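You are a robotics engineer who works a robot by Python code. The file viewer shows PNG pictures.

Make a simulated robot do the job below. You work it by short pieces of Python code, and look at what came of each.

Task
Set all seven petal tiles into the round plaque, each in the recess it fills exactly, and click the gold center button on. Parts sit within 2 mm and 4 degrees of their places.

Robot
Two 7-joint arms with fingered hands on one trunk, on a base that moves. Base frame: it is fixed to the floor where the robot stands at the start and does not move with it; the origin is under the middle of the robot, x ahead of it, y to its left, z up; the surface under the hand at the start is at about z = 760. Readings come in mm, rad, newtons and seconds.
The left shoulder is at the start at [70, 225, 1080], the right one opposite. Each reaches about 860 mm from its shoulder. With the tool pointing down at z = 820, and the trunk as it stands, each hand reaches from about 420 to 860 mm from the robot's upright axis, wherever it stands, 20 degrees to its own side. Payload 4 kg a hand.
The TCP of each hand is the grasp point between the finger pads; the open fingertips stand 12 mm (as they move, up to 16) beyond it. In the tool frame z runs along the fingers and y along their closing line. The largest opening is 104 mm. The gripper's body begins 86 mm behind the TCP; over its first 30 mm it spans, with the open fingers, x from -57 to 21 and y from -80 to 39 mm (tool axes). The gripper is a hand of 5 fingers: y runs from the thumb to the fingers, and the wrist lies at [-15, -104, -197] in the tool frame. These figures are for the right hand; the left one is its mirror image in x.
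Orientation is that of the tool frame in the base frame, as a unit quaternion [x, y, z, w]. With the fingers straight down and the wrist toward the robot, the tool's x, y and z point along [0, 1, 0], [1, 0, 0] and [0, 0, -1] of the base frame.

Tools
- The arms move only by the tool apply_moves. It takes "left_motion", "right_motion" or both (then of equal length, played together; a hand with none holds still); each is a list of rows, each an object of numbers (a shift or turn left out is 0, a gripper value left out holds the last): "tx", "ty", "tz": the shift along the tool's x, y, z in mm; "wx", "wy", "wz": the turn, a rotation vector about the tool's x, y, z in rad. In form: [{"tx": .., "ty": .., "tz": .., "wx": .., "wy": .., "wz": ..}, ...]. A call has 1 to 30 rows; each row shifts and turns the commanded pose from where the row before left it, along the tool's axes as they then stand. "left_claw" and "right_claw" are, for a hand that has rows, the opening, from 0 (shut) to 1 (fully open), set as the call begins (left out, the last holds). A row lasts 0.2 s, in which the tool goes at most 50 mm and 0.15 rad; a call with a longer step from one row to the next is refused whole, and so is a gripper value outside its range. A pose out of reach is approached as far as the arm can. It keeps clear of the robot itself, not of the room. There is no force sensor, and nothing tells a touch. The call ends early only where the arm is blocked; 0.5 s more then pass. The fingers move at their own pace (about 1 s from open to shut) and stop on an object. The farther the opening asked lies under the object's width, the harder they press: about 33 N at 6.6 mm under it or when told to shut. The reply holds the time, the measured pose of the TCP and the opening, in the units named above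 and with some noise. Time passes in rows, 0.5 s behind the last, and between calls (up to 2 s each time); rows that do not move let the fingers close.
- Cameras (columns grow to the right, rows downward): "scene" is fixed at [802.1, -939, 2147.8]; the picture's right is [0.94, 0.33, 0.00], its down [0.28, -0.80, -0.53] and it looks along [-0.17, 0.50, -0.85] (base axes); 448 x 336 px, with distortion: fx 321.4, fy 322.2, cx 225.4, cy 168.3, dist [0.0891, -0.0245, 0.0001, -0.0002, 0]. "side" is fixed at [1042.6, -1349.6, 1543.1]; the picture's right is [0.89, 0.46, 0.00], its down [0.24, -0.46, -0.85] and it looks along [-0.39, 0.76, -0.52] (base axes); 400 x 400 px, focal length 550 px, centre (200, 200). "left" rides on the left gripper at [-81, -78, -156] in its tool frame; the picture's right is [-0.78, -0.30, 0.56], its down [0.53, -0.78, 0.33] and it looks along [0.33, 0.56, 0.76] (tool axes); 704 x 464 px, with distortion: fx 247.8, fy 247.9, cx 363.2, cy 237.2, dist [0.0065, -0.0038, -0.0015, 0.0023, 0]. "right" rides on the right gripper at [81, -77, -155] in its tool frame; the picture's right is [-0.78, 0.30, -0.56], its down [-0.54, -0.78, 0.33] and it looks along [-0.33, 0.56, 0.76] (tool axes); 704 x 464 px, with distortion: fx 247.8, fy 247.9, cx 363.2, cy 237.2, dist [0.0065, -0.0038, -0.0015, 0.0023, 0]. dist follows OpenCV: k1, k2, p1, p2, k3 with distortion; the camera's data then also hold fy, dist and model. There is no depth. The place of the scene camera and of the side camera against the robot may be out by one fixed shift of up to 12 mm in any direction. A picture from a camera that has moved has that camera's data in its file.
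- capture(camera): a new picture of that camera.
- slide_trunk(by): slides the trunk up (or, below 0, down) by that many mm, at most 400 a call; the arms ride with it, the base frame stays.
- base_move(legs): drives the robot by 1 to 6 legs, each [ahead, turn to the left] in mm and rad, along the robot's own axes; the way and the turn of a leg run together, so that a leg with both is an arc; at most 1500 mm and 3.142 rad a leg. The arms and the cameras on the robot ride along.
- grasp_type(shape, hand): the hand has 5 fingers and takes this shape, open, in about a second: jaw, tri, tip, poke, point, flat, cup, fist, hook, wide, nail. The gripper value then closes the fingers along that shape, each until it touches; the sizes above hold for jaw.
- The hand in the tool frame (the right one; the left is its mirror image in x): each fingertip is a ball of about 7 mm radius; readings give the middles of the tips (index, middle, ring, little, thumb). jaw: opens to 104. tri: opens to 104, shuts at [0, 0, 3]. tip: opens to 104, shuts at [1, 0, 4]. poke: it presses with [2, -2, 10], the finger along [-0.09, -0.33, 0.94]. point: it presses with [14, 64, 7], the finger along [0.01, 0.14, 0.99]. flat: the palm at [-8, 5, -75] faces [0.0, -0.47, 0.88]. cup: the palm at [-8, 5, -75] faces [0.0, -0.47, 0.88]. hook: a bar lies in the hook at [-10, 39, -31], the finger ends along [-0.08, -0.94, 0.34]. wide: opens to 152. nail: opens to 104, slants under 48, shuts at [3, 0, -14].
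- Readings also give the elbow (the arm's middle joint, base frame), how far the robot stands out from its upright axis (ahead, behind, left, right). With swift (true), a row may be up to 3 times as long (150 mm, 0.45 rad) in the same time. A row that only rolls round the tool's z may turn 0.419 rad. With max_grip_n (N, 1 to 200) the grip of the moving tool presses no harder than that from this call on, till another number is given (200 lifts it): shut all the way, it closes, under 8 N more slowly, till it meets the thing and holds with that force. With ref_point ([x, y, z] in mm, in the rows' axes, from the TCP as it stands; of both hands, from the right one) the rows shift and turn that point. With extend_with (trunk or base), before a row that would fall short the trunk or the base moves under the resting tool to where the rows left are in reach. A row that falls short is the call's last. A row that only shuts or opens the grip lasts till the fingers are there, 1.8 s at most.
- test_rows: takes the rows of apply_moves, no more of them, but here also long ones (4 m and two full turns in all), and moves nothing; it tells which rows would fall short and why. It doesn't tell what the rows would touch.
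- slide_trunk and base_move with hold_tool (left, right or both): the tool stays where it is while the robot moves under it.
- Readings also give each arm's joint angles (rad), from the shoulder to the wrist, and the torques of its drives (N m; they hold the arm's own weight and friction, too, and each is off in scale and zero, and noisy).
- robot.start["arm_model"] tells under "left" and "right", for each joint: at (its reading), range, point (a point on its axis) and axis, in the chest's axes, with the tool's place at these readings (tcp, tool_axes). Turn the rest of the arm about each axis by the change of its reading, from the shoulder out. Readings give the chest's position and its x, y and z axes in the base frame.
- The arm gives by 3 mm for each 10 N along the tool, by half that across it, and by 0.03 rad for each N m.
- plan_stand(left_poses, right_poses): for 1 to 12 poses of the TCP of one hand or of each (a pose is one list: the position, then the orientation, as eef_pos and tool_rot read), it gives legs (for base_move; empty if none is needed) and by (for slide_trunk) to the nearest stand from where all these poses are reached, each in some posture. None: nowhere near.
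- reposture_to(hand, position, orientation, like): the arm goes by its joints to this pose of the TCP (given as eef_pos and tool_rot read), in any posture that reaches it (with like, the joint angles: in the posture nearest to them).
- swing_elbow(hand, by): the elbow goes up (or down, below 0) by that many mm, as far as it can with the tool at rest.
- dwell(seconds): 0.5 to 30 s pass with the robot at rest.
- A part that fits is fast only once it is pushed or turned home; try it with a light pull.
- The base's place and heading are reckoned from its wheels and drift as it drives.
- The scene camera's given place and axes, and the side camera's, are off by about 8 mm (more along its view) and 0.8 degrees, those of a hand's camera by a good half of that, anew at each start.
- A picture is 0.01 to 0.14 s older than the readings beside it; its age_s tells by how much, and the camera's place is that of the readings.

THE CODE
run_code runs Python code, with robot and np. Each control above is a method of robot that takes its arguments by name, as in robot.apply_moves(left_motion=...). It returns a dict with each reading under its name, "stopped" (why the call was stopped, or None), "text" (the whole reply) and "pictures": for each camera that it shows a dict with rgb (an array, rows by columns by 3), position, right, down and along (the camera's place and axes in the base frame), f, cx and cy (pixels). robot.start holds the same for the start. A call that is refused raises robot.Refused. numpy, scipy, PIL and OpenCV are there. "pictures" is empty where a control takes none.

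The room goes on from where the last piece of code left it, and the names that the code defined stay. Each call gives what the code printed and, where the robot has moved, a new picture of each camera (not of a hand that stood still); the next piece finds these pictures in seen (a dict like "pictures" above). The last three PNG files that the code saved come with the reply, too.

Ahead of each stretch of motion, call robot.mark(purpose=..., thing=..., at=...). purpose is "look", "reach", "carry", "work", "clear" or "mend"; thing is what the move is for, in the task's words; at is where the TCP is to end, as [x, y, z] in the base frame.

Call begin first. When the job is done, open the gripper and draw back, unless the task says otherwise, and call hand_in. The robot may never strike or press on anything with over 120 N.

Request:
begin()

```text
The code runs in /workdir/runs/start0.
t: 0.0
left_eef_pos: [512.9, 303.5, 1041.3]
left_tool_rot: [0.707, 0.707, -0.001, -0.001]
left_grip_width: 103.7
left_shape: jaw
left_fingertips: [[-5.0, 58.1, 2.4], [11.2, 59.3, 4.4], [28.0, 60.1, -0.5], [42.7, 56.8, -18.8], [0.1, -59.5, 2.2]]
left_joint angles: [1.1, 0.819, -0.339, 1.979, 1.005, -2.009, 0.583]
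left_joint torques: [12.62, 3.21, 5.46, 1.36, -0.42, 0.71, 0.02]
left_elbow: [283.3, 464.2, 992.8]
right_eef_pos: [527.6, -183.3, 1051.9]
right_tool_rot: [0.708, 0.706, 0.0, 0.0]
right_grip_width: 103.6
right_shape: jaw
right_fingertips: [[6.5, 58.9, 2.9], [-10.5, 58.4, 4.0], [-28.1, 58.8, 0.0], [-42.7, 56.8, -18.5], [0.1, -58.8, 2.4]]
right_joint angles: [1.527, 0.754, -0.944, 1.953, 1.152, -1.84, 0.984]
right_joint torques: [13.23, -0.38, 5.9, -1.14, -0.63, 0.46, 0.13]
right_elbow: [323.9, -438.0, 1080.6]
trunk travel left (down, up): [-575.0, 365.0]
robot x, y, heading: [3.1, 1.1, 0.003]
stands out: [603.0, 270.0, 542.0, 517.0]
chest position: [0.6, 0.9, 1079.7]
chest axes: [[1.0, 0.0, -0.0002], [0.0, 1.0, 0.0], [0.0002, 0.0, 1.0]]
at 0 s; pictures: scene, right, left, side
```

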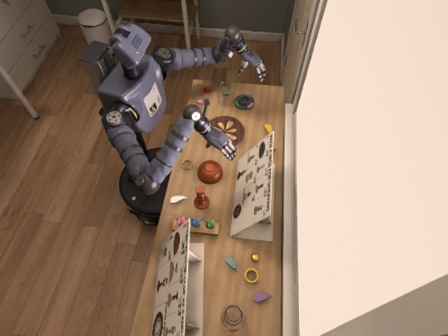

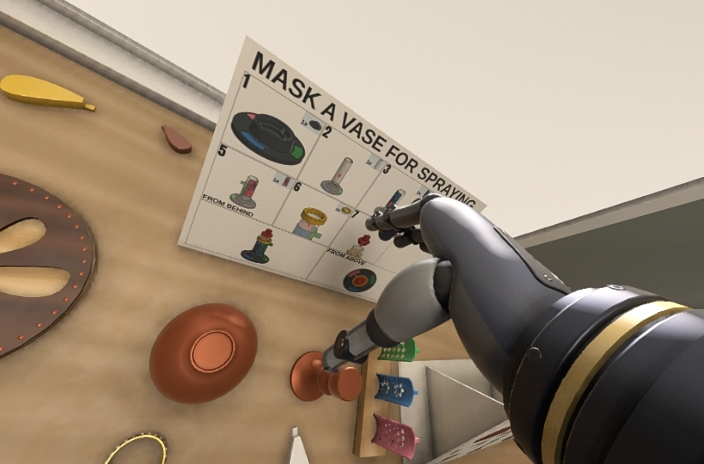

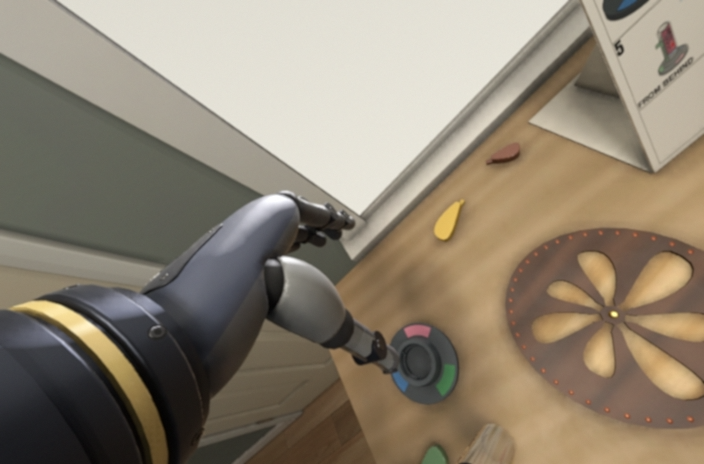

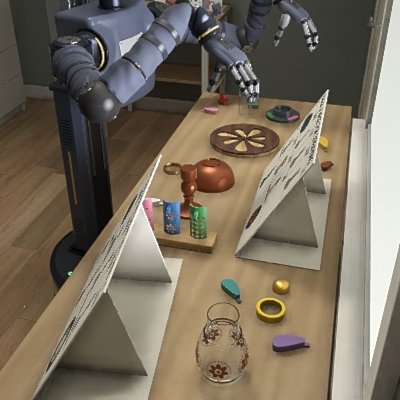

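```python
from PIL import Image
import cv2, os, json
print(os.getcwd(), os.listdir('.'))
P = robot.start['pictures']
for k,v in P.items():
    print(k, {kk:(vv if kk!='rgb' else vv.shape) for kk,vv in v.items()})
def up(img, box, s, name):
    im = Image.fromarray(img).crop(box)
    im = im.resize((int(im.width*s), int(im.height*s)), Image.LANCZOS)
    im.save(name)
up(P['scene']['rgb'], (140,60,310,336), 5, 'scene_up.png')
up(P['side']['rgb'], (100,60,380,400), 4, 'side_up.png')
print(robot.start.keys())
print(robot.start['arm_model'])
```

```text
/workdir/runs/start0 ['now.json', '.link', '.new', '.mark', '.shown', 'printed.txt', 'pics']
scene {'position': array([ 802.1, -939. , 2147.8]), 'right': array([0.9446, 0.3281, 0.    ]), 'down': array([ 0.2776, -0.7992, -0.5331]), 'along': array([-0.1749,  0.5036, -0.8461]), 'f': 321.4, 'cx': 225.4, 'cy': 168.3, 'fy': 322.2, 'dist': array([ 0.0891, -0.0245,  0.0001, -0.0002,  0.    ]), 'model': 'radial', 'age_s': 0.034, 'rgb': (336, 448, 3)}
right {'position': array([ 449.8, -103.1, 1207.4]), 'right': array([ 0.2961, -0.7759,  0.5571]), 'down': array([-0.7777, -0.5345, -0.3311]), 'along': array([ 0.5546, -0.3352, -0.7616]), 'f': 247.8, 'cx': 363.2, 'cy': 237.2, 'fy': 247.9, 'dist': array([ 0.0065, -0.0038, -0.0015,  0.0023,  0.    ]), 'model': 'radial', 'age_s': 0.036, 'rgb': (464, 704, 3)}
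left {'position': array([ 436.4,  222.8, 1195.8]), 'right': array([-0.2965, -0.7765, -0.556 ]), 'down': array([-0.7781,  0.534 , -0.3308]), 'along': array([ 0.5537,  0.3346, -0.7625]), 'f': 247.8, 'cx': 363.2, 'cy': 237.2, 'fy': 247.9, 'dist': array([ 0.0065, -0.0038, -0.0015,  0.0023,  0.    ]), 'model': 'radial', 'age_s': 0.04, 'rgb': (464, 704, 3)}
side {'position': array([ 1042.6, -1349.6,  1543.1]), 'right': array([0.8879, 0.46  , 0.    ]), 'down': array([ 0.2386, -0.4607, -0.8549]), 'along': array([-0.3932,  0.7591, -0.5188]), 'f': 549.5, 'cx': 200.0, 'cy': 200.0, 'age_s': 0.041, 'rgb': (400, 400, 3)}
dict_keys(['stopped', 'text', 't', 'left_eef_pos', 'left_tool_rot', 'left_grip_width', 'left_shape', 'left_fingertips', 'left_joint angles', 'left_joint torques', 'left_elbow', 'right_eef_pos', 'right_tool_rot', 'right_grip_width', 'right_shape', 'right_fingertips', 'right_joint angles', 'right_joint torques', 'right_elbow', 'trunk travel left (down, up)', 'robot x, y, heading', 'stands out', 'chest position', 'chest axes', 'pictures', 'arm_model'])
{'left': {'at': [1.09991, 0.81838, -0.33859, 1.97955, 1.00531, -2.00922, 0.58364], 'range': [[-1.15192, 2.96706], [-0.40143, 2.56563], [-2.56563, 2.56563], [0.03491, 2.51327], [-2.86234, 2.86234], [-2.00713, 2.00713], [-3.00197, 3.00197]], 'point': [[69.8, 155.0, 0.1], [69.8, 225.0, 0.1], [130.1, 297.2, -30.6], [283.7, 461.3, -87.6], [334.6, 423.5, -8.7], [408.1, 318.4, 158.6], [441.2, 318.4, 114.6]], 'axis': [[0.0, -1.0, 0.0], [0.4535, 0.0, 0.8913], [-0.6091, -0.7301, 0.3099], [0.4631, -0.6445, -0.6084], [-0.3488, 0.4985, -0.7936], [-0.4398, -0.8348, -0.3311], [-0.6013, -0.0001, 0.799]], 'slides': [False, False, False, False, False, False, False], 'tcp': [512.4, 303.4, -38.7], 'tool_axes': [[-0.0006, 1.0, -0.0003], [1.0,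 0.0006, -0.0007], [-0.0007, -0.0003, -1.0]]}, 'right': {'at': [1.52786, 0.75451, -0.94457, 1.95215, 1.15104, -1.83958, 0.98471], 'range': [[-1.15192, 2.96706], [-0.40143, 2.56563], [-2.56563, 2.56563], [0.03491, 2.51327], [-2.86234, 2.86234], [-2.00713, 2.00713], [-3.00197, 3.00197]], 'point': [[69.8, -155.0, 0.1], [69.8, -225.0, 0.1], [141.9, -292.9, -3.0], [321.6, -439.3, 1.0], [365.9, -368.0, 57.5], [422.2, -198.7, 169.8], [455.3, -198.8, 125.9]], 'axis': [[0.0, -1.0, 0.0], [-0.0428, 0.0, -0.9991], [0.7279, -0.685, -0.0312], [-0.3664, -0.427, 0.8267], [0.2671, 0.8029, 0.533], [0.6647, -0.5539, 0.5014], [0.6018, -0.0008, -0.7987]], 'slides': [False, False, False, False, False, False, False], 'tcp': [526.7, -183.9, -27.4], 'tool_axes': [[0.0013, 1.0, 0.0], [1.0, -0.0013, 0.0], [0.0, 0.0, -1.0]]}}
at 0 s; pictures: scene_up.png, side_up.png
```

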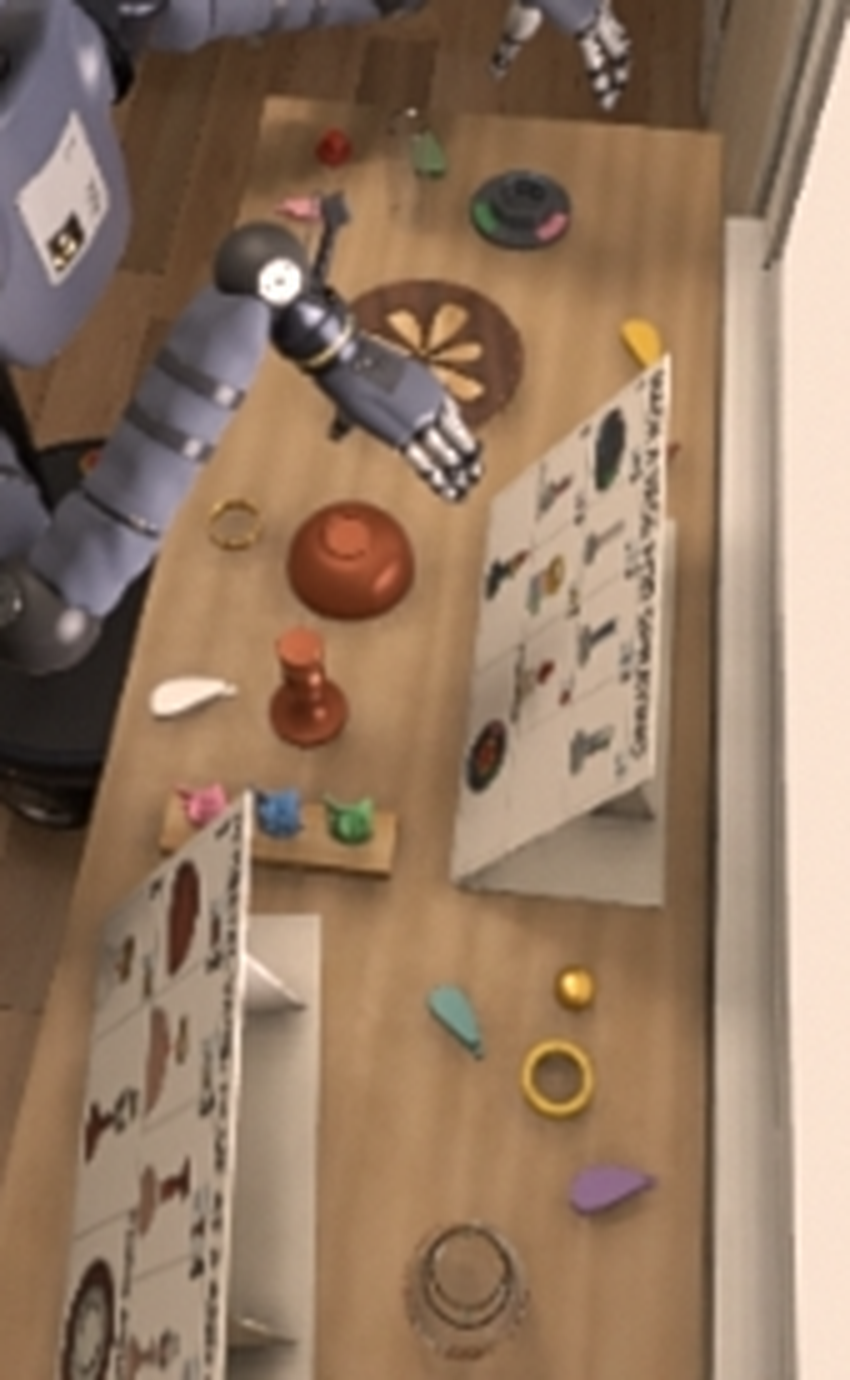

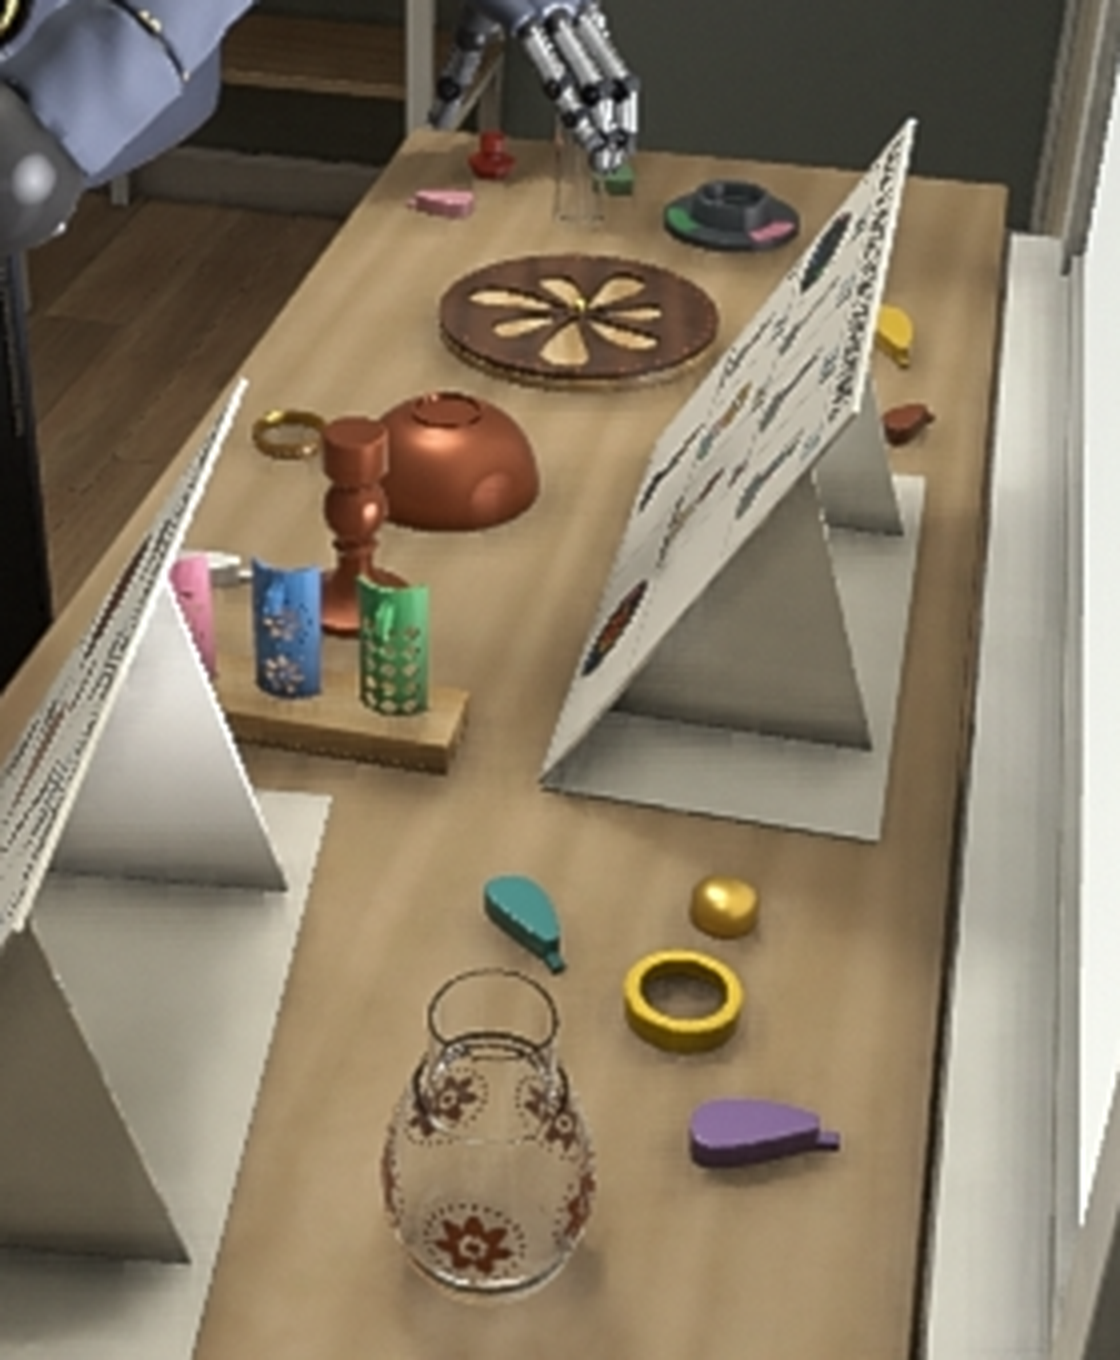

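```python
from scipy.spatial.transform import Rotation as Rot
def camK(c):
    K = np.array([[c['f'],0,c['cx']],[0,c.get('fy',c['f']),c['cy']],[0,0,1.]])
    d = np.array(c.get('dist',np.zeros(5)),float)
    R = np.array([c['right'],c['down'],c['along']],float)
    U,_,Vt = np.linalg.svd(R); R=U@Vt
    return K,d,R,np.array(c['position'],float)
def proj(c,X):
    K,d,R,p = camK(c)
    X=np.asarray(X,float); sh=X.shape[:-1]
    Y=(X.reshape(-1,3)-p)@R.T
    z=np.where(Y[:,2]>1,Y[:,2],np.nan)
    x=Y[:,0]/z; y=Y[:,1]/z; r2=x*x+y*y
    r2c=np.minimum(r2,4.0)
    f=1+d[0]*r2c+d[1]*r2c*r2c+d[4]*r2c**3
    xd=x*f+2*d[2]*x*y+d[3]*(r2+2*x*x); yd=y*f+d[2]*(r2+2*y*y)+2*d[3]*x*y
    return np.stack([K[0,0]*xd+K[0,2],K[1,1]*yd+K[1,2]],-1).reshape(*sh,2)
def ray(c,uv):
    K,d,R,p = camK(c)
    uv=np.asarray(uv,float).reshape(-1,1,2)
    n=cv2.undistortPointsIter(uv,K,d,None,None,(cv2.TERM_CRITERIA_COUNT|cv2.TERM_CRITERIA_EPS,50,1e-9)).reshape(-1,2)
    v=np.c_[n,np.ones(len(n))]@R
    return p,v/np.linalg.norm(v,axis=1,keepdims=True)
def onz(c,uv,z):
    p,v=ray(c,uv); t=(z-p[2])/v[:,2]
    return p+v*t[:,None]
def ortho(c,x0,x1,y0,y1,z,s,name=None,grid=50):
    # picture: up = +x, left = +y
    xs=np.arange(x1,x0,-1/s); ys=np.arange(y1,y0,-1/s)
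    X,Y=np.meshgrid(xs,ys,indexing='ij')
    uv=proj(c,np.stack([X,Y,np.full_like(X,z)],-1)); uv=np.nan_to_num(uv,nan=-10).astype(np.float32)
    im=cv2.remap(c['rgb'],uv[...,0],uv[...,1],cv2.INTER_CUBIC)
    if name:
        o=im.copy()
        if grid:
            for x in np.arange(np.ceil(x0/grid)*grid,x1,grid):
                r=int(round((x1-x)*s)); o[r:r+1,::4]=(0,255,255); cv2.putText(o,str(int(x)),(2,r-2),0,0.45,(255,255,255),1)
            for y in np.arange(np.ceil(y0/grid)*grid,y1,grid):
                r=int(round((y1-y)*s)); o[::4,r:r+1]=(0,255,255); cv2.putText(o,str(int(y)),(r+2,12),0,0.45,(255,255,255),1)
        Image.fromarray(o).save(name)
    return im
ortho(P['scene'],250,950,-1150,550,760,1.0,'o_scene.png',100)
ortho(P['left'],300,900,-150,500,765,1.8,'o_left.png')
ortho(P['right'],300,900,-500,200,765,1.8,'o_right.png')
```

```text
at 0 s; pictures: o_scene.png, o_left.png, o_right.png
```

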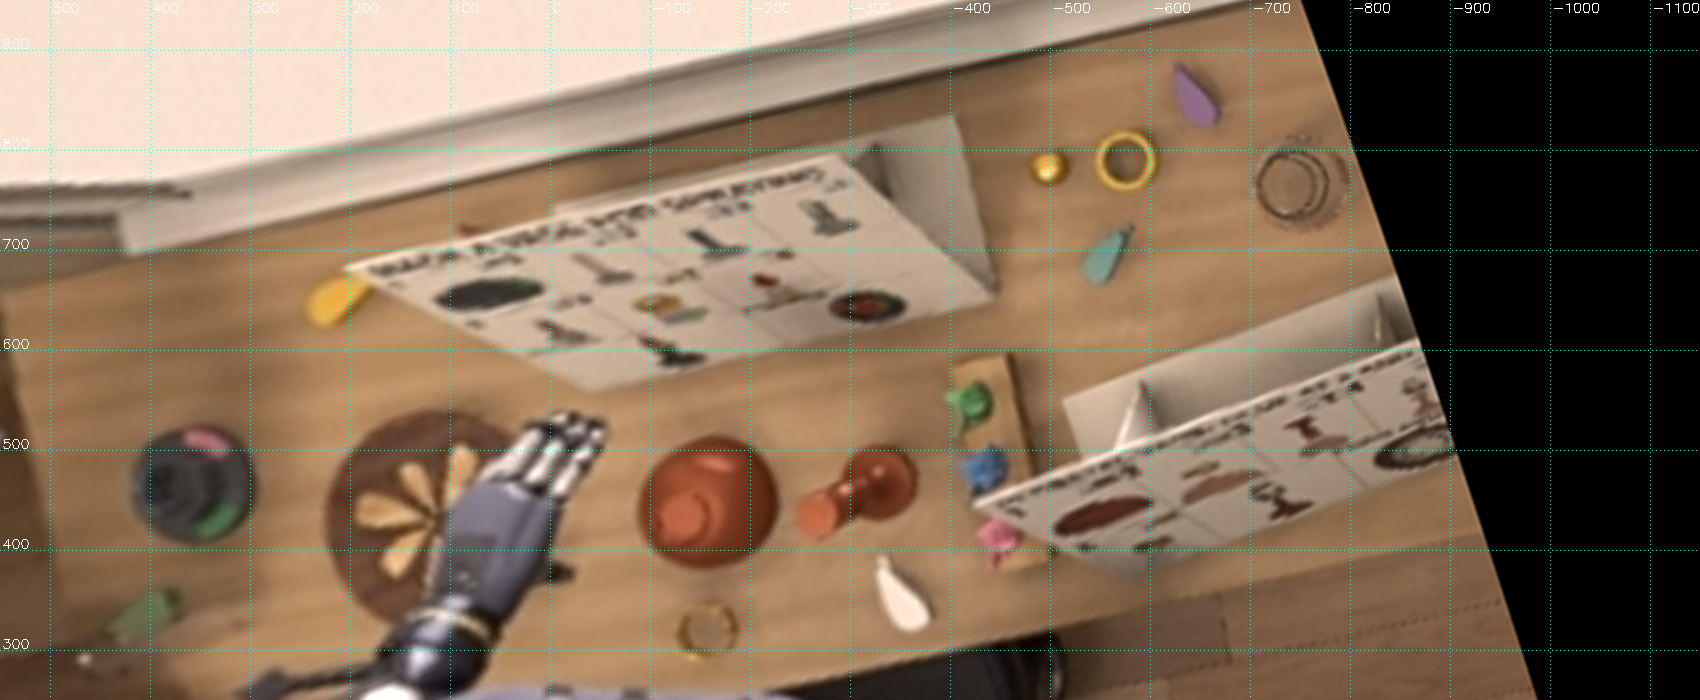

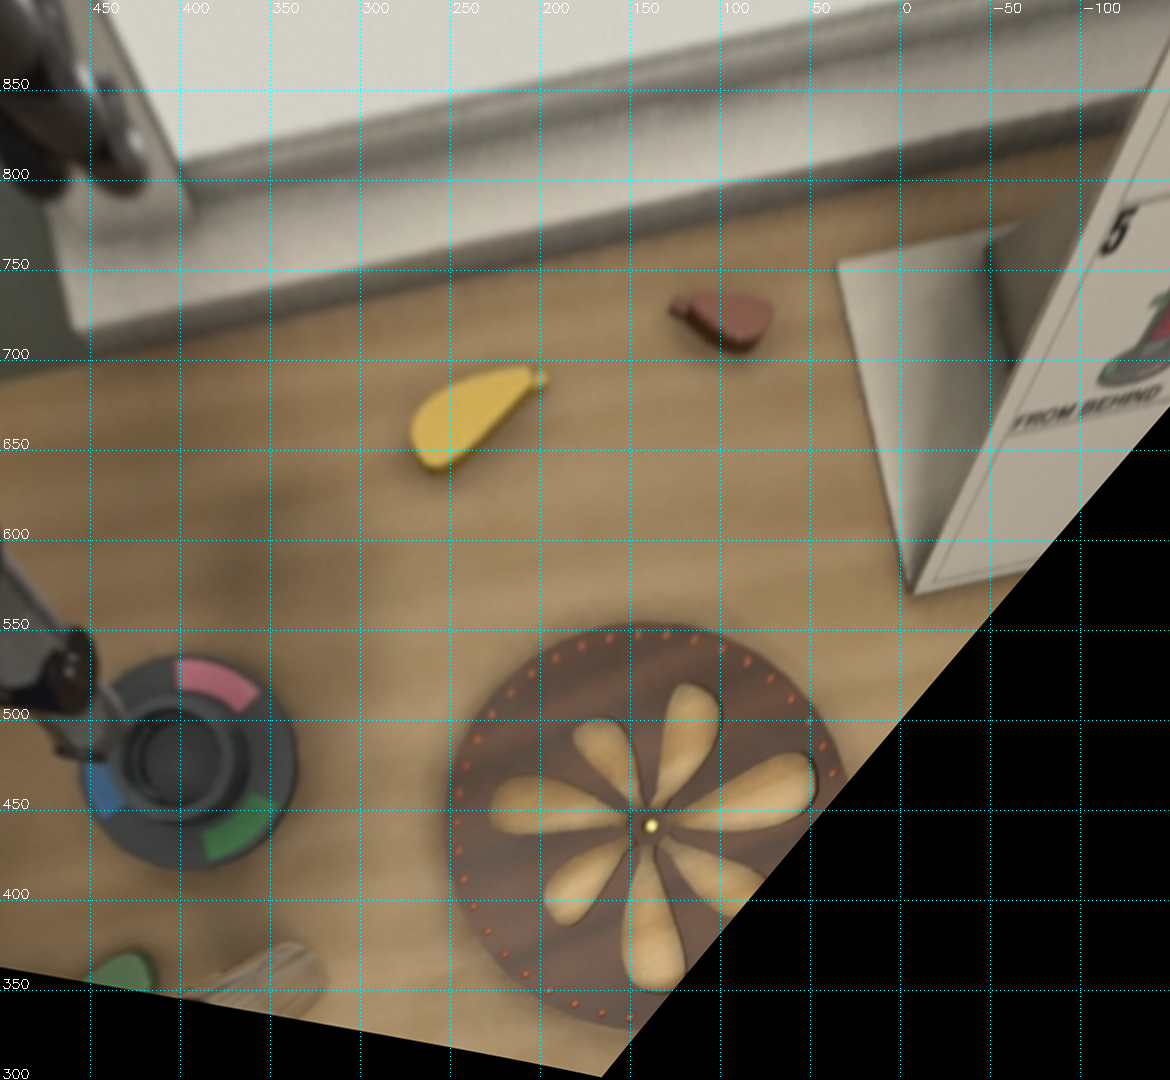

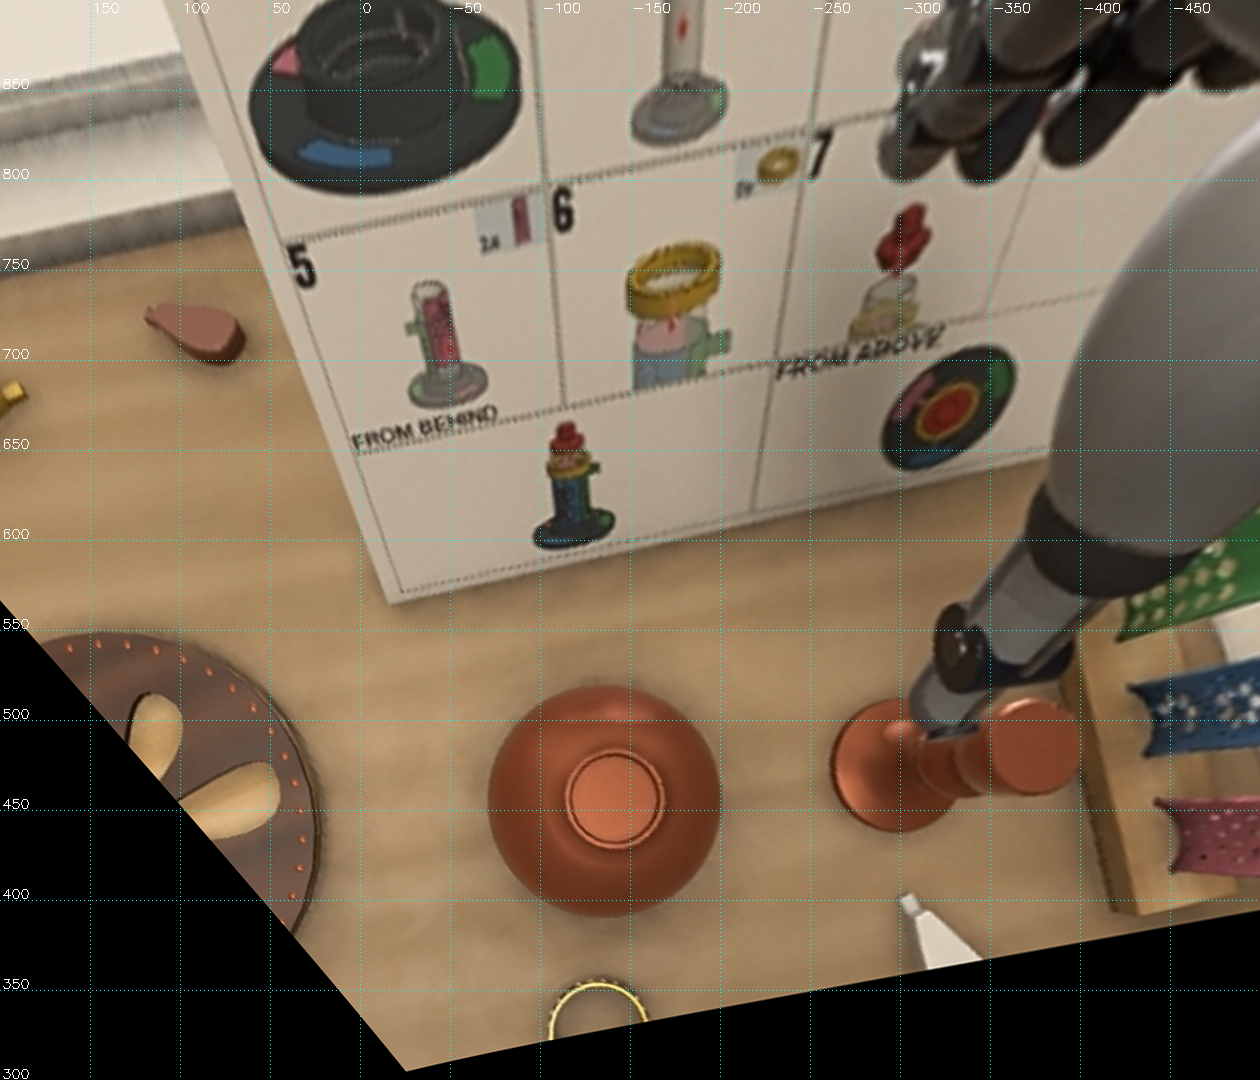

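```python
import time
t0=time.time()
r=robot.capture(camera='left'); print(r.keys()); print(r['text'])
def avgcap(cam,n=6):
    cs=[];rs=[]
    for i in range(n):
        r=robot.capture(camera=cam); cs.append(r['pictures'][cam]); rs.append(r)
    c=dict(cs[0]); 
    c['rgbf']=np.mean([x['rgb'].astype(np.float32) for x in cs],0); c['rgb']=np.clip(c['rgbf']+.5,0,255).astype(np.uint8)
    for k in ['position','right','down','along']:
        c[k]=np.mean([x[k] for x in cs],0)
    c['sd']=np.std([x['position'] for x in cs],0)
    c['rs']=[{k:v for k,v in r.items() if k!='pictures'} for r in rs]
    c['noise']=np.std(cs[0]['rgb'].astype(float)-cs[1]['rgb'])
    return c
S0={k:avgcap(k) for k in ['left','right','scene','side']}
for k,c in S0.items(): print(k,c['position'],c['sd'],c['noise'])
print(time.time()-t0)
up(S0['left']['rgb'],(380,130,704,464),3.5,'a.png')
up(S0['side']['rgb'],(180,80,350,200),7,'b.png')
up(S0['side']['rgb'],(190,250,340,390),7,'c.png')
```

```text
dict_keys(['stopped', 'text', 'taken', 'pictures'])
taken
left [ 436.4  222.8 1195.8] [5.68434189e-14 2.84217094e-14 0.00000000e+00] 1.5914647850859616
right [ 449.8 -103.1 1207.4] [0.00000000e+00 1.42108547e-14 2.27373675e-13] 4.001389626307837
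scene [ 802.1 -939.  2147.8] [0.00000000e+00 0.00000000e+00 4.54747351e-13] 1.1135146448782014
side [ 1042.6 -1349.6  1543.1] [2.27373675e-13 2.27373675e-13 2.27373675e-13] 1.0844606264223782
15.839237689971924
at 0 s; pictures: a.png, b.png, c.png
```

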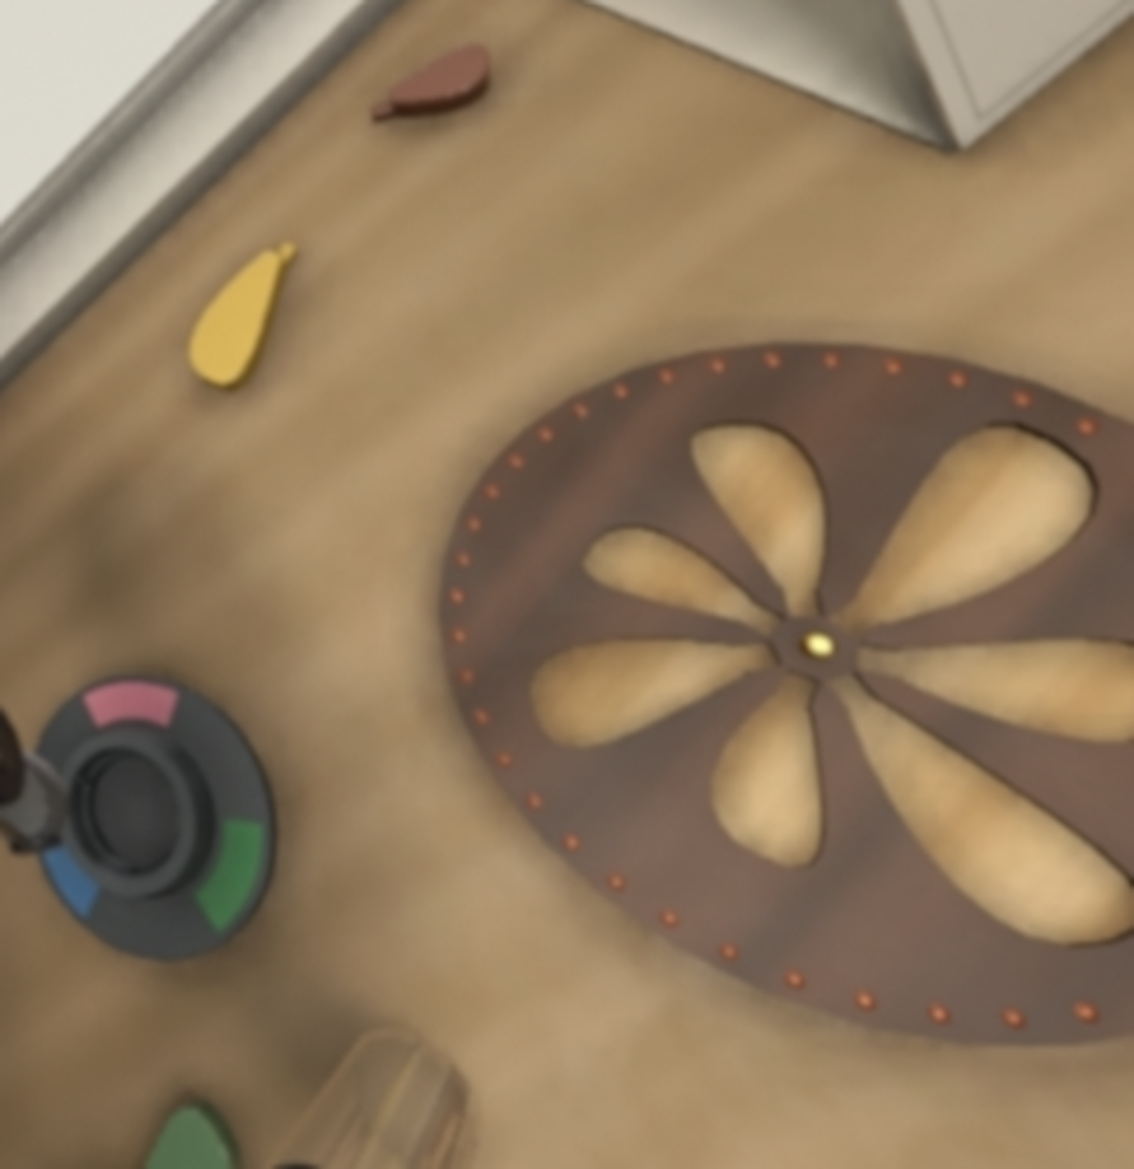

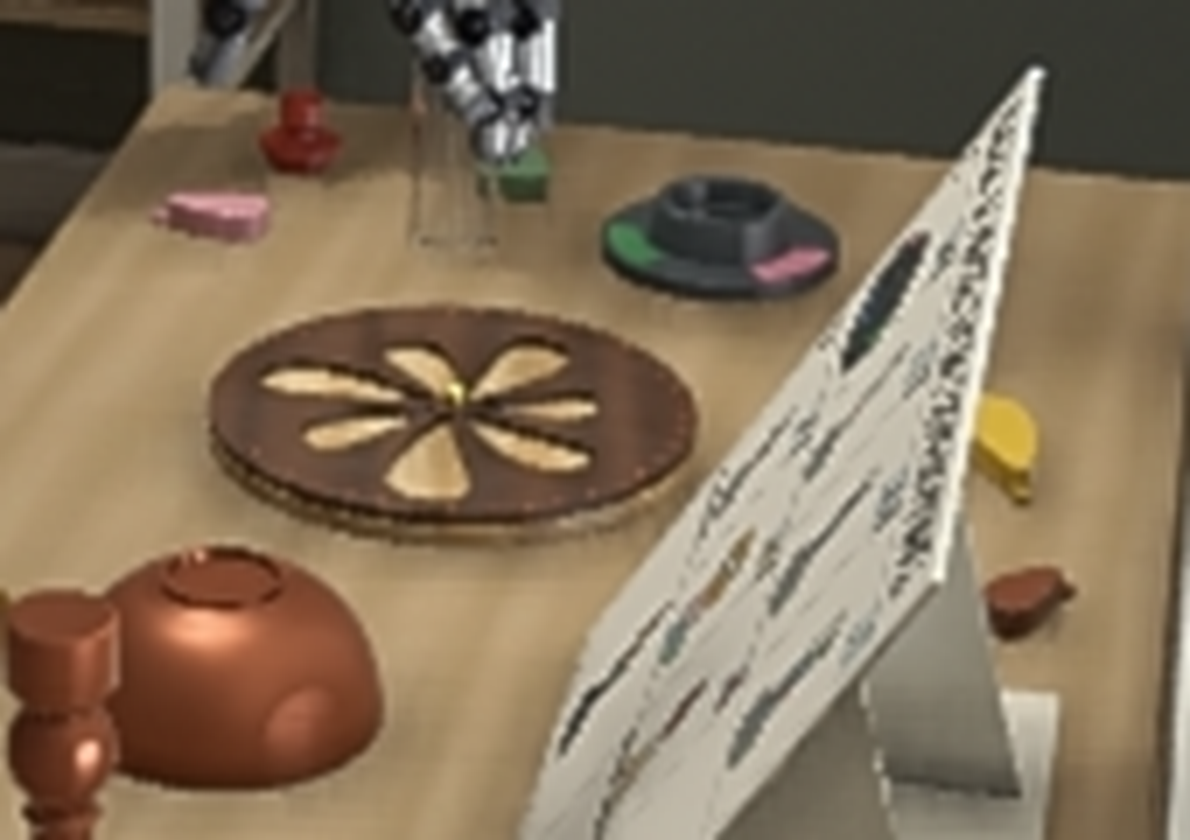

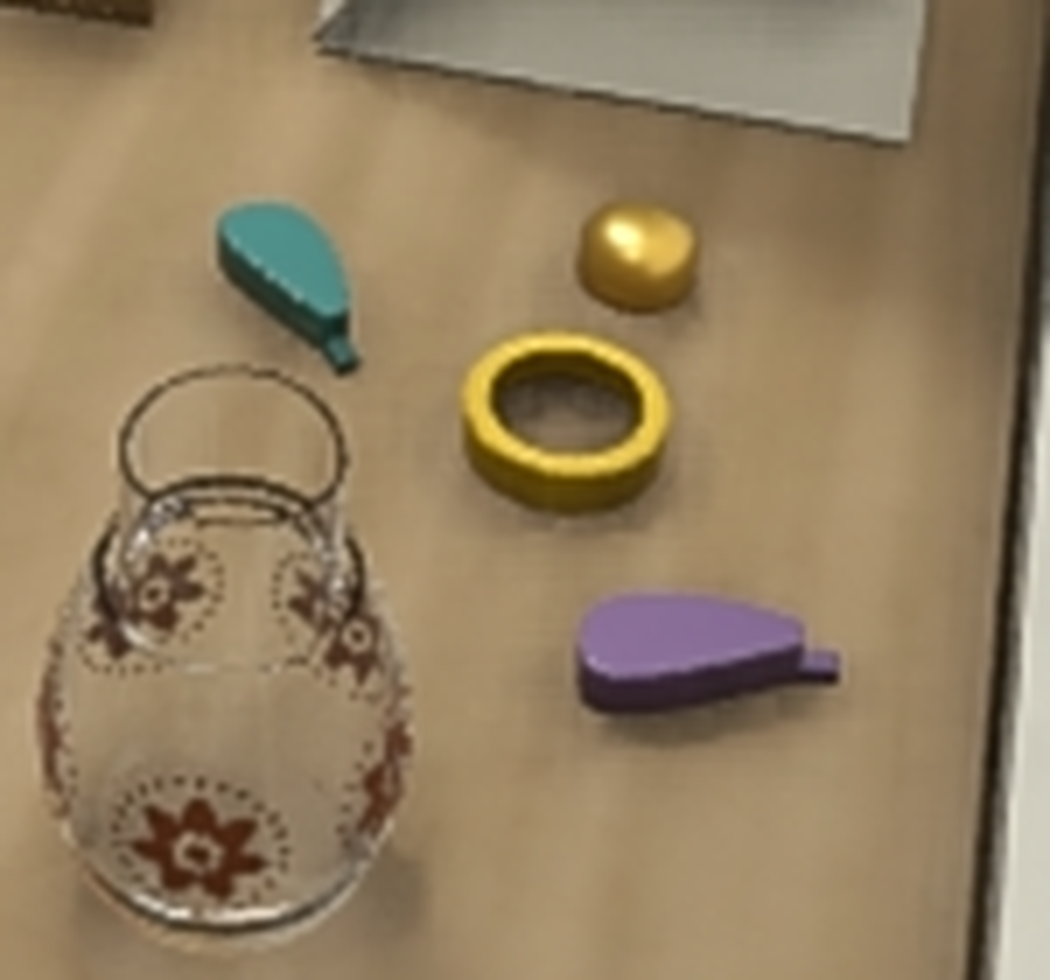

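```python
from scipy.optimize import least_squares
def sc(p): return (140+(p[0]+.5)/5-.5, 60+(p[1]+.5)/5-.5)
def sd(p): return (100+(p[0]+.5)/4-.5, 60+(p[1]+.5)/4-.5)
obs={
'c1TL':dict(scene=sc((668,354)),side=sd((913,119)),right=(247,36)),
'c1TR':dict(scene=sc((655,778)),side=sd((858,412))),
'c1FR':dict(scene=sc((452,882)),side=sd((541,785))),
'c1BR':dict(scene=sc((663,906)),side=sd((879,841))),
'c1FL':dict(scene=sc((493,497)),right=(178,245),left=(654.5,172.5)),
'c1BL':dict(scene=sc((677,522)),side=sd((925,478)),left=(529,122)),
'c2TL':dict(scene=sc((250,792)),side=sd((246,378))),
'c2BL':dict(scene=sc((320,914)),side=sd((332,797))),
'bowl':dict(scene=sc((347,535)),side=sd((447,409)),right=(213,351)),
'candle':dict(scene=sc((301,648)),side=sd((355,434)),right=(347,383)),
'ring':dict(scene=sc((235,524)),side=sd((290,432))),
'yring':dict(scene=sc((558,1077)),side=sd((684,990))),
'tB':dict(scene=sc((722,132)),side=sd((1008,185))),
'tF':dict(scene=sc((265,97)),side=sd((413,130))),
'peg':dict(scene=sc((428,352)),side=sd((583,303)),left=(613.5,314)),
'holder':dict(scene=sc((522,190)),side=sd((731,194)),left=(417,362)),
'red':dict(scene=sc((333,138)),side=sd((492,135))),
'vasetop':dict(scene=sc((468,1265)),side=sd((493,1015))),
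}
def adj(c,p):
    c=dict(c); K,d,R,pos=camK(c)
    R2=R@Rot.from_rotvec(p[3:6]).as_matrix().T
    c['right'],c['down'],c['along']=R2; c['position']=pos+p[:3]; return c
def tri(cs,uvs):
    A=np.zeros((3,3));b=np.zeros(3)
    for c,uv in zip(cs,uvs):
        p,v=ray(c,uv); M=np.eye(3)-np.outer(v[0],v[0]); A+=M; b+=M@p
    return np.linalg.solve(A,b)
cn=['scene','side','left','right']; names=list(obs)
X0=np.array([tri([S0[k] for k in obs[n]],list(obs[n].values())) for n in names])
def res(p):
    cs={k:adj(S0[k],p[6*i:6*i+6]) for i,k in enumerate(cn)}
    X=p[24:].reshape(-1,3); r=[]
    for n,x in zip(names,X):
        for k,uv in obs[n].items(): r+=list((proj(cs[k],x)-uv)/0.7)
        if n in('c1BR','c1BL','c2BL','tB','tF'): r.append((x[2]-760.5)/2)
    for i,k in enumerate(cn):
        s=(9,0.012) if i<2 else (3,0.005)
        r+=list(p[6*i:6*i+3]/s[0])+list(p[6*i+3:6*i+6]/s[1])
    return np.array(r)
s=least_squares(res,np.r_[np.zeros(24),X0.ravel()],loss='soft_l1',x_scale='jac')
print(s.cost); print(s.x[:24].reshape(4,6).round(4))
C0={k:adj(S0[k],s.x[6*i:6*i+6]) for i,k in enumerate(cn)}
fixadj={k:s.x[6*i:6*i+6] for i,k in enumerate(cn)}
for n,x in zip(names,s.x[24:].reshape(-1,3)): print(n,x.round(0),{k:(proj(C0[k],x)-uv).round(1).tolist() for k,uv in obs[n].items()})
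ortho(C0['scene'],100,950,-900,600,768,1.0,'o_scene.png',100)
ortho(C0['side'],100,950,-900,600,768,1.0,'o_side.png',100)
```

```text
8.296122181558768
[[ 1.49420e+00  6.81220e+00  7.99100e-01  1.04000e-02 -4.00000e-03
  -3.10000e-03]
 [ 6.03100e+00  2.95110e+00 -1.02036e+01 -8.50000e-03 -8.60000e-03
   2.60000e-03]
 [-8.19500e-01 -2.16130e+00  5.68500e-01 -2.70000e-03  4.00000e-04
  -3.00000e-03]
 [ 7.01000e-02  8.73300e-01  7.43460e+00  1.50000e-03 -2.20000e-03
  -1.60000e-03]]
c1TL [ 715.   14. 1024.] {'scene': [0.3, 0.1], 'side': [-0.2, 0.0], 'right': [-0.0, -0.0]}
c1TR [ 806. -389. 1022.] {'scene': [-0.2, 0.0], 'side': [0.1, -0.0]}
c1FR [ 660. -421.  759.] {'scene': [-0.1, 0.0], 'side': [0.1, -0.0]}
c1BR [ 846. -381.  760.] {'scene': [0.1, 0.2], 'side': [-0.0, -0.1]}
c1FL [569. -14. 760.] {'scene': [0.0, 0.7], 'right': [-0.0, -0.4], 'left': [0.2, 0.2]}
c1BL [754.  28. 760.] {'scene': [-0.3, -0.8], 'side': [0.1, 0.1], 'left': [0.0, -0.1]}
c2TL [ 521. -501. 1023.] {'scene': [0.0, -0.0], 'side': [-0.0, 0.0]}
c2BL [ 559. -488.  760.] {'scene': [0.2, 0.1], 'side': [-0.1, -0.1]}
bowl [ 456. -136.  818.] {'scene': [0.3, -0.3], 'side': [-0.1, 0.1], 'right': [0.0, 0.0]}
candle [ 476. -302.  883.] {'scene': [0.2, -0.3], 'side': [0.5, 0.2], 'right': [0.1, 0.3]}
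ring [ 328. -133.  766.] {'scene': [-0.1, 0.0], 'side': [0.1, -0.0]}
yring [ 798. -556.  774.] {'scene': [0.0, -0.0], 'side': [-0.0, 0.0]}
tB [668. 594. 761.] {'scene': [0.2, -0.1], 'side': [-0.1, 0.1]}
tF [120. 465. 760.] {'scene': [0.1, 0.2], 'side': [-0.0, -0.2]}
peg [440. 138. 781.] {'scene': [-0.8, -0.5], 'side': [-0.3, 0.2], 'left': [-0.1, -0.2]}
holder [474. 388. 790.] {'scene': [-0.1, 0.6], 'side': [0.2, -0.2], 'left': [-0.0, 0.1]}
red [241. 387. 802.] {'scene': [0.1, -0.0], 'side': [-0.0, 0.0]}
vasetop [ 774. -734.  896.] {'scene': [0.0, -0.0], 'side': [-0.0, 0.0]}
at 0 s; pictures: o_scene.png, o_side.png
```

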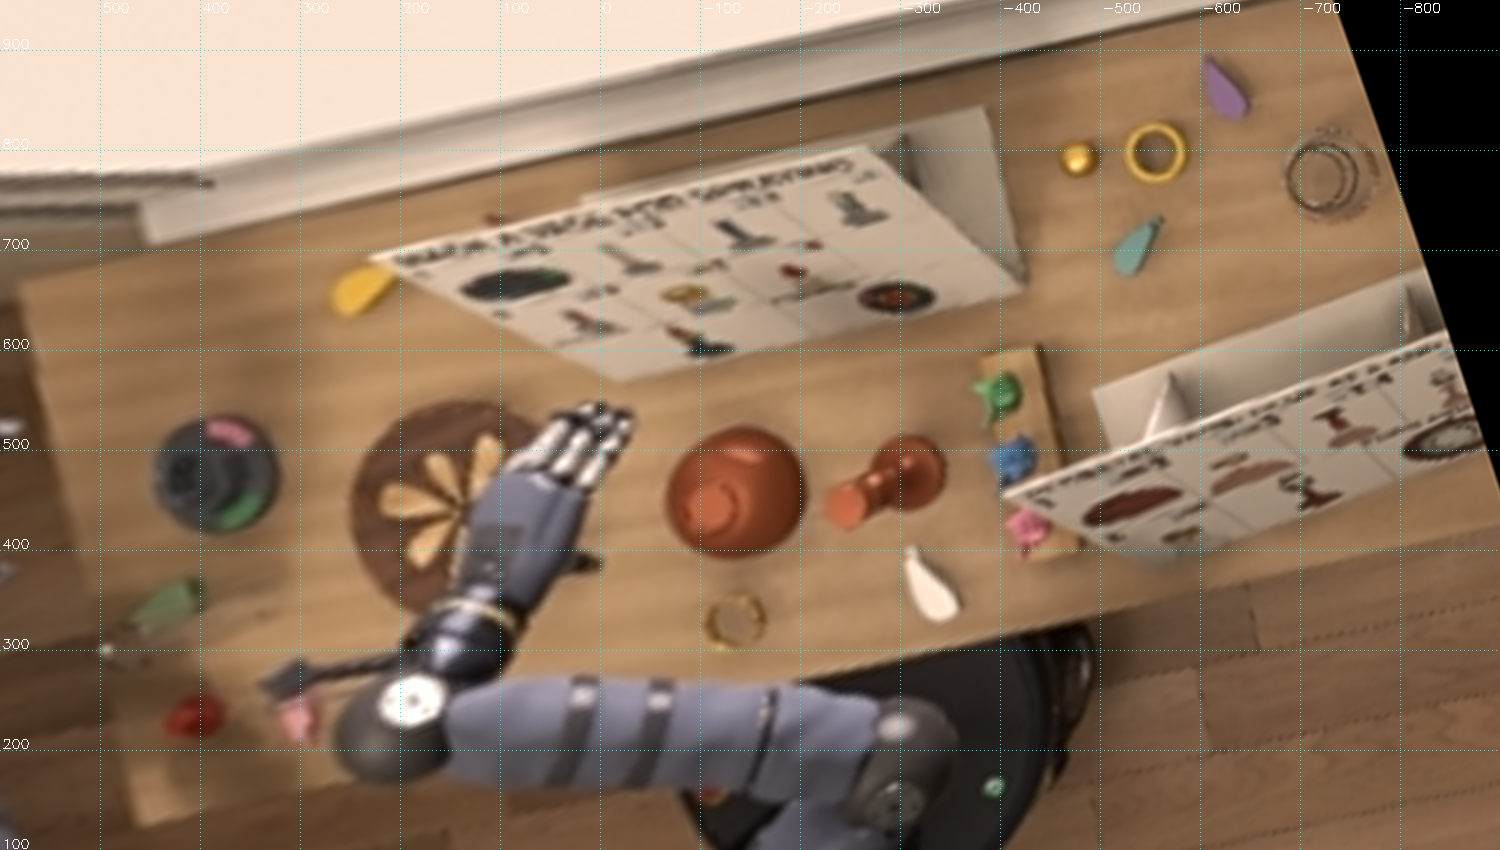

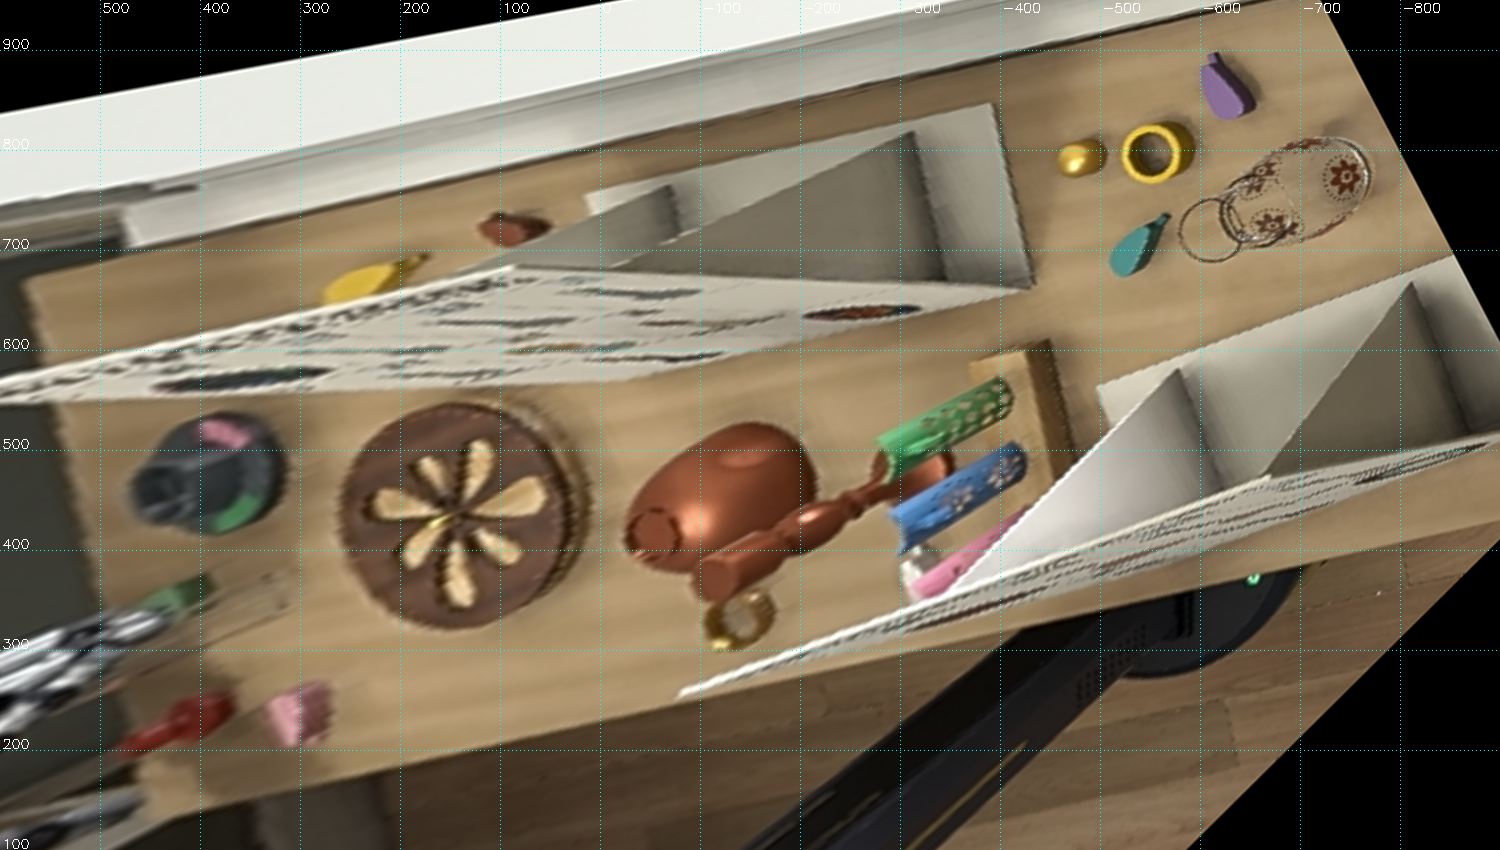

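```python
def patch(c,org,ang,z,u0,u1,v0,v1,s):
    # picture right = direction ang (u), picture up = left of it (v)
    us=u0+(np.arange(int((u1-u0)*s))+.5)/s; vs=v1-(np.arange(int((v1-v0)*s))+.5)/s
    U,V=np.meshgrid(us,vs); a=np.radians(ang)
    X=org[0]+U*np.cos(a)-V*np.sin(a); Y=org[1]+U*np.sin(a)+V*np.cos(a)
    uv=np.nan_to_num(proj(c,np.stack([X,Y,np.full_like(X,z)],-1)),nan=-10).astype(np.float32)
    return cv2.remap(c['rgb'],uv[...,0],uv[...,1],cv2.INTER_CUBIC)
def gridp(im,u0,u1,v0,v1,s,g=10,txt=''):
    o=im.copy()
    for u in np.arange(np.ceil(u0/g)*g,u1,g): o[::5,int((u-u0)*s)]=(0,255,255) if u%50 else (255,0,0)
    for v in np.arange(np.ceil(v0/g)*g,v1,g): o[min(int((v1-v)*s),o.shape[0]-1),::5]=(0,255,255) if v else (255,0,0)
    cv2.putText(o,txt,(3,16),0,0.55,(255,255,255),2); return o
def sheet(ims,n,name):
    while len(ims)%n: ims.append(np.zeros_like(ims[0]))
    Image.fromarray(np.vstack([np.hstack(ims[i:i+n]) for i in range(0,len(ims),n)])).save(name)
ctr=onz(C0['left'],(613.5,314),781)[0]; print(ctr)
ims=[]
for i,a in enumerate([-16,-72,-126,180,133,83,33]):
    ims.append(gridp(patch(C0['left'],ctr,a,772,0,105,-28,28,4),0,105,-28,28,4,txt=f'R{i+1} {a}'))
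ims.append(np.zeros_like(ims[0])); ims.append(np.zeros_like(ims[0]))
pet0={'yellow':((687,199),122),'brown':((722,122),-103),'white':((402,-305),-149),'teal':((735,-560),146),'purple':((895,-610),-151),'green':((320,468),-54),'pink':((205,300),0)}
for n,cam in [('yellow','left'),('brown','right'),('white','scene'),('teal','side'),('teal','scene'),('purple','side'),('purple','scene'),('green','scene'),('pink','scene')]:
    o,a=pet0[n]
    ims.append(gridp(patch(C0[cam],o,a,774,-10,95,-28,28,4),0,105,-28,28,4,txt=n+' '+cam))
sheet(ims,3,'a.png')
```

```text
[439.85106491 138.33589311 781.        ]
at 0 s; pictures: a.png
```

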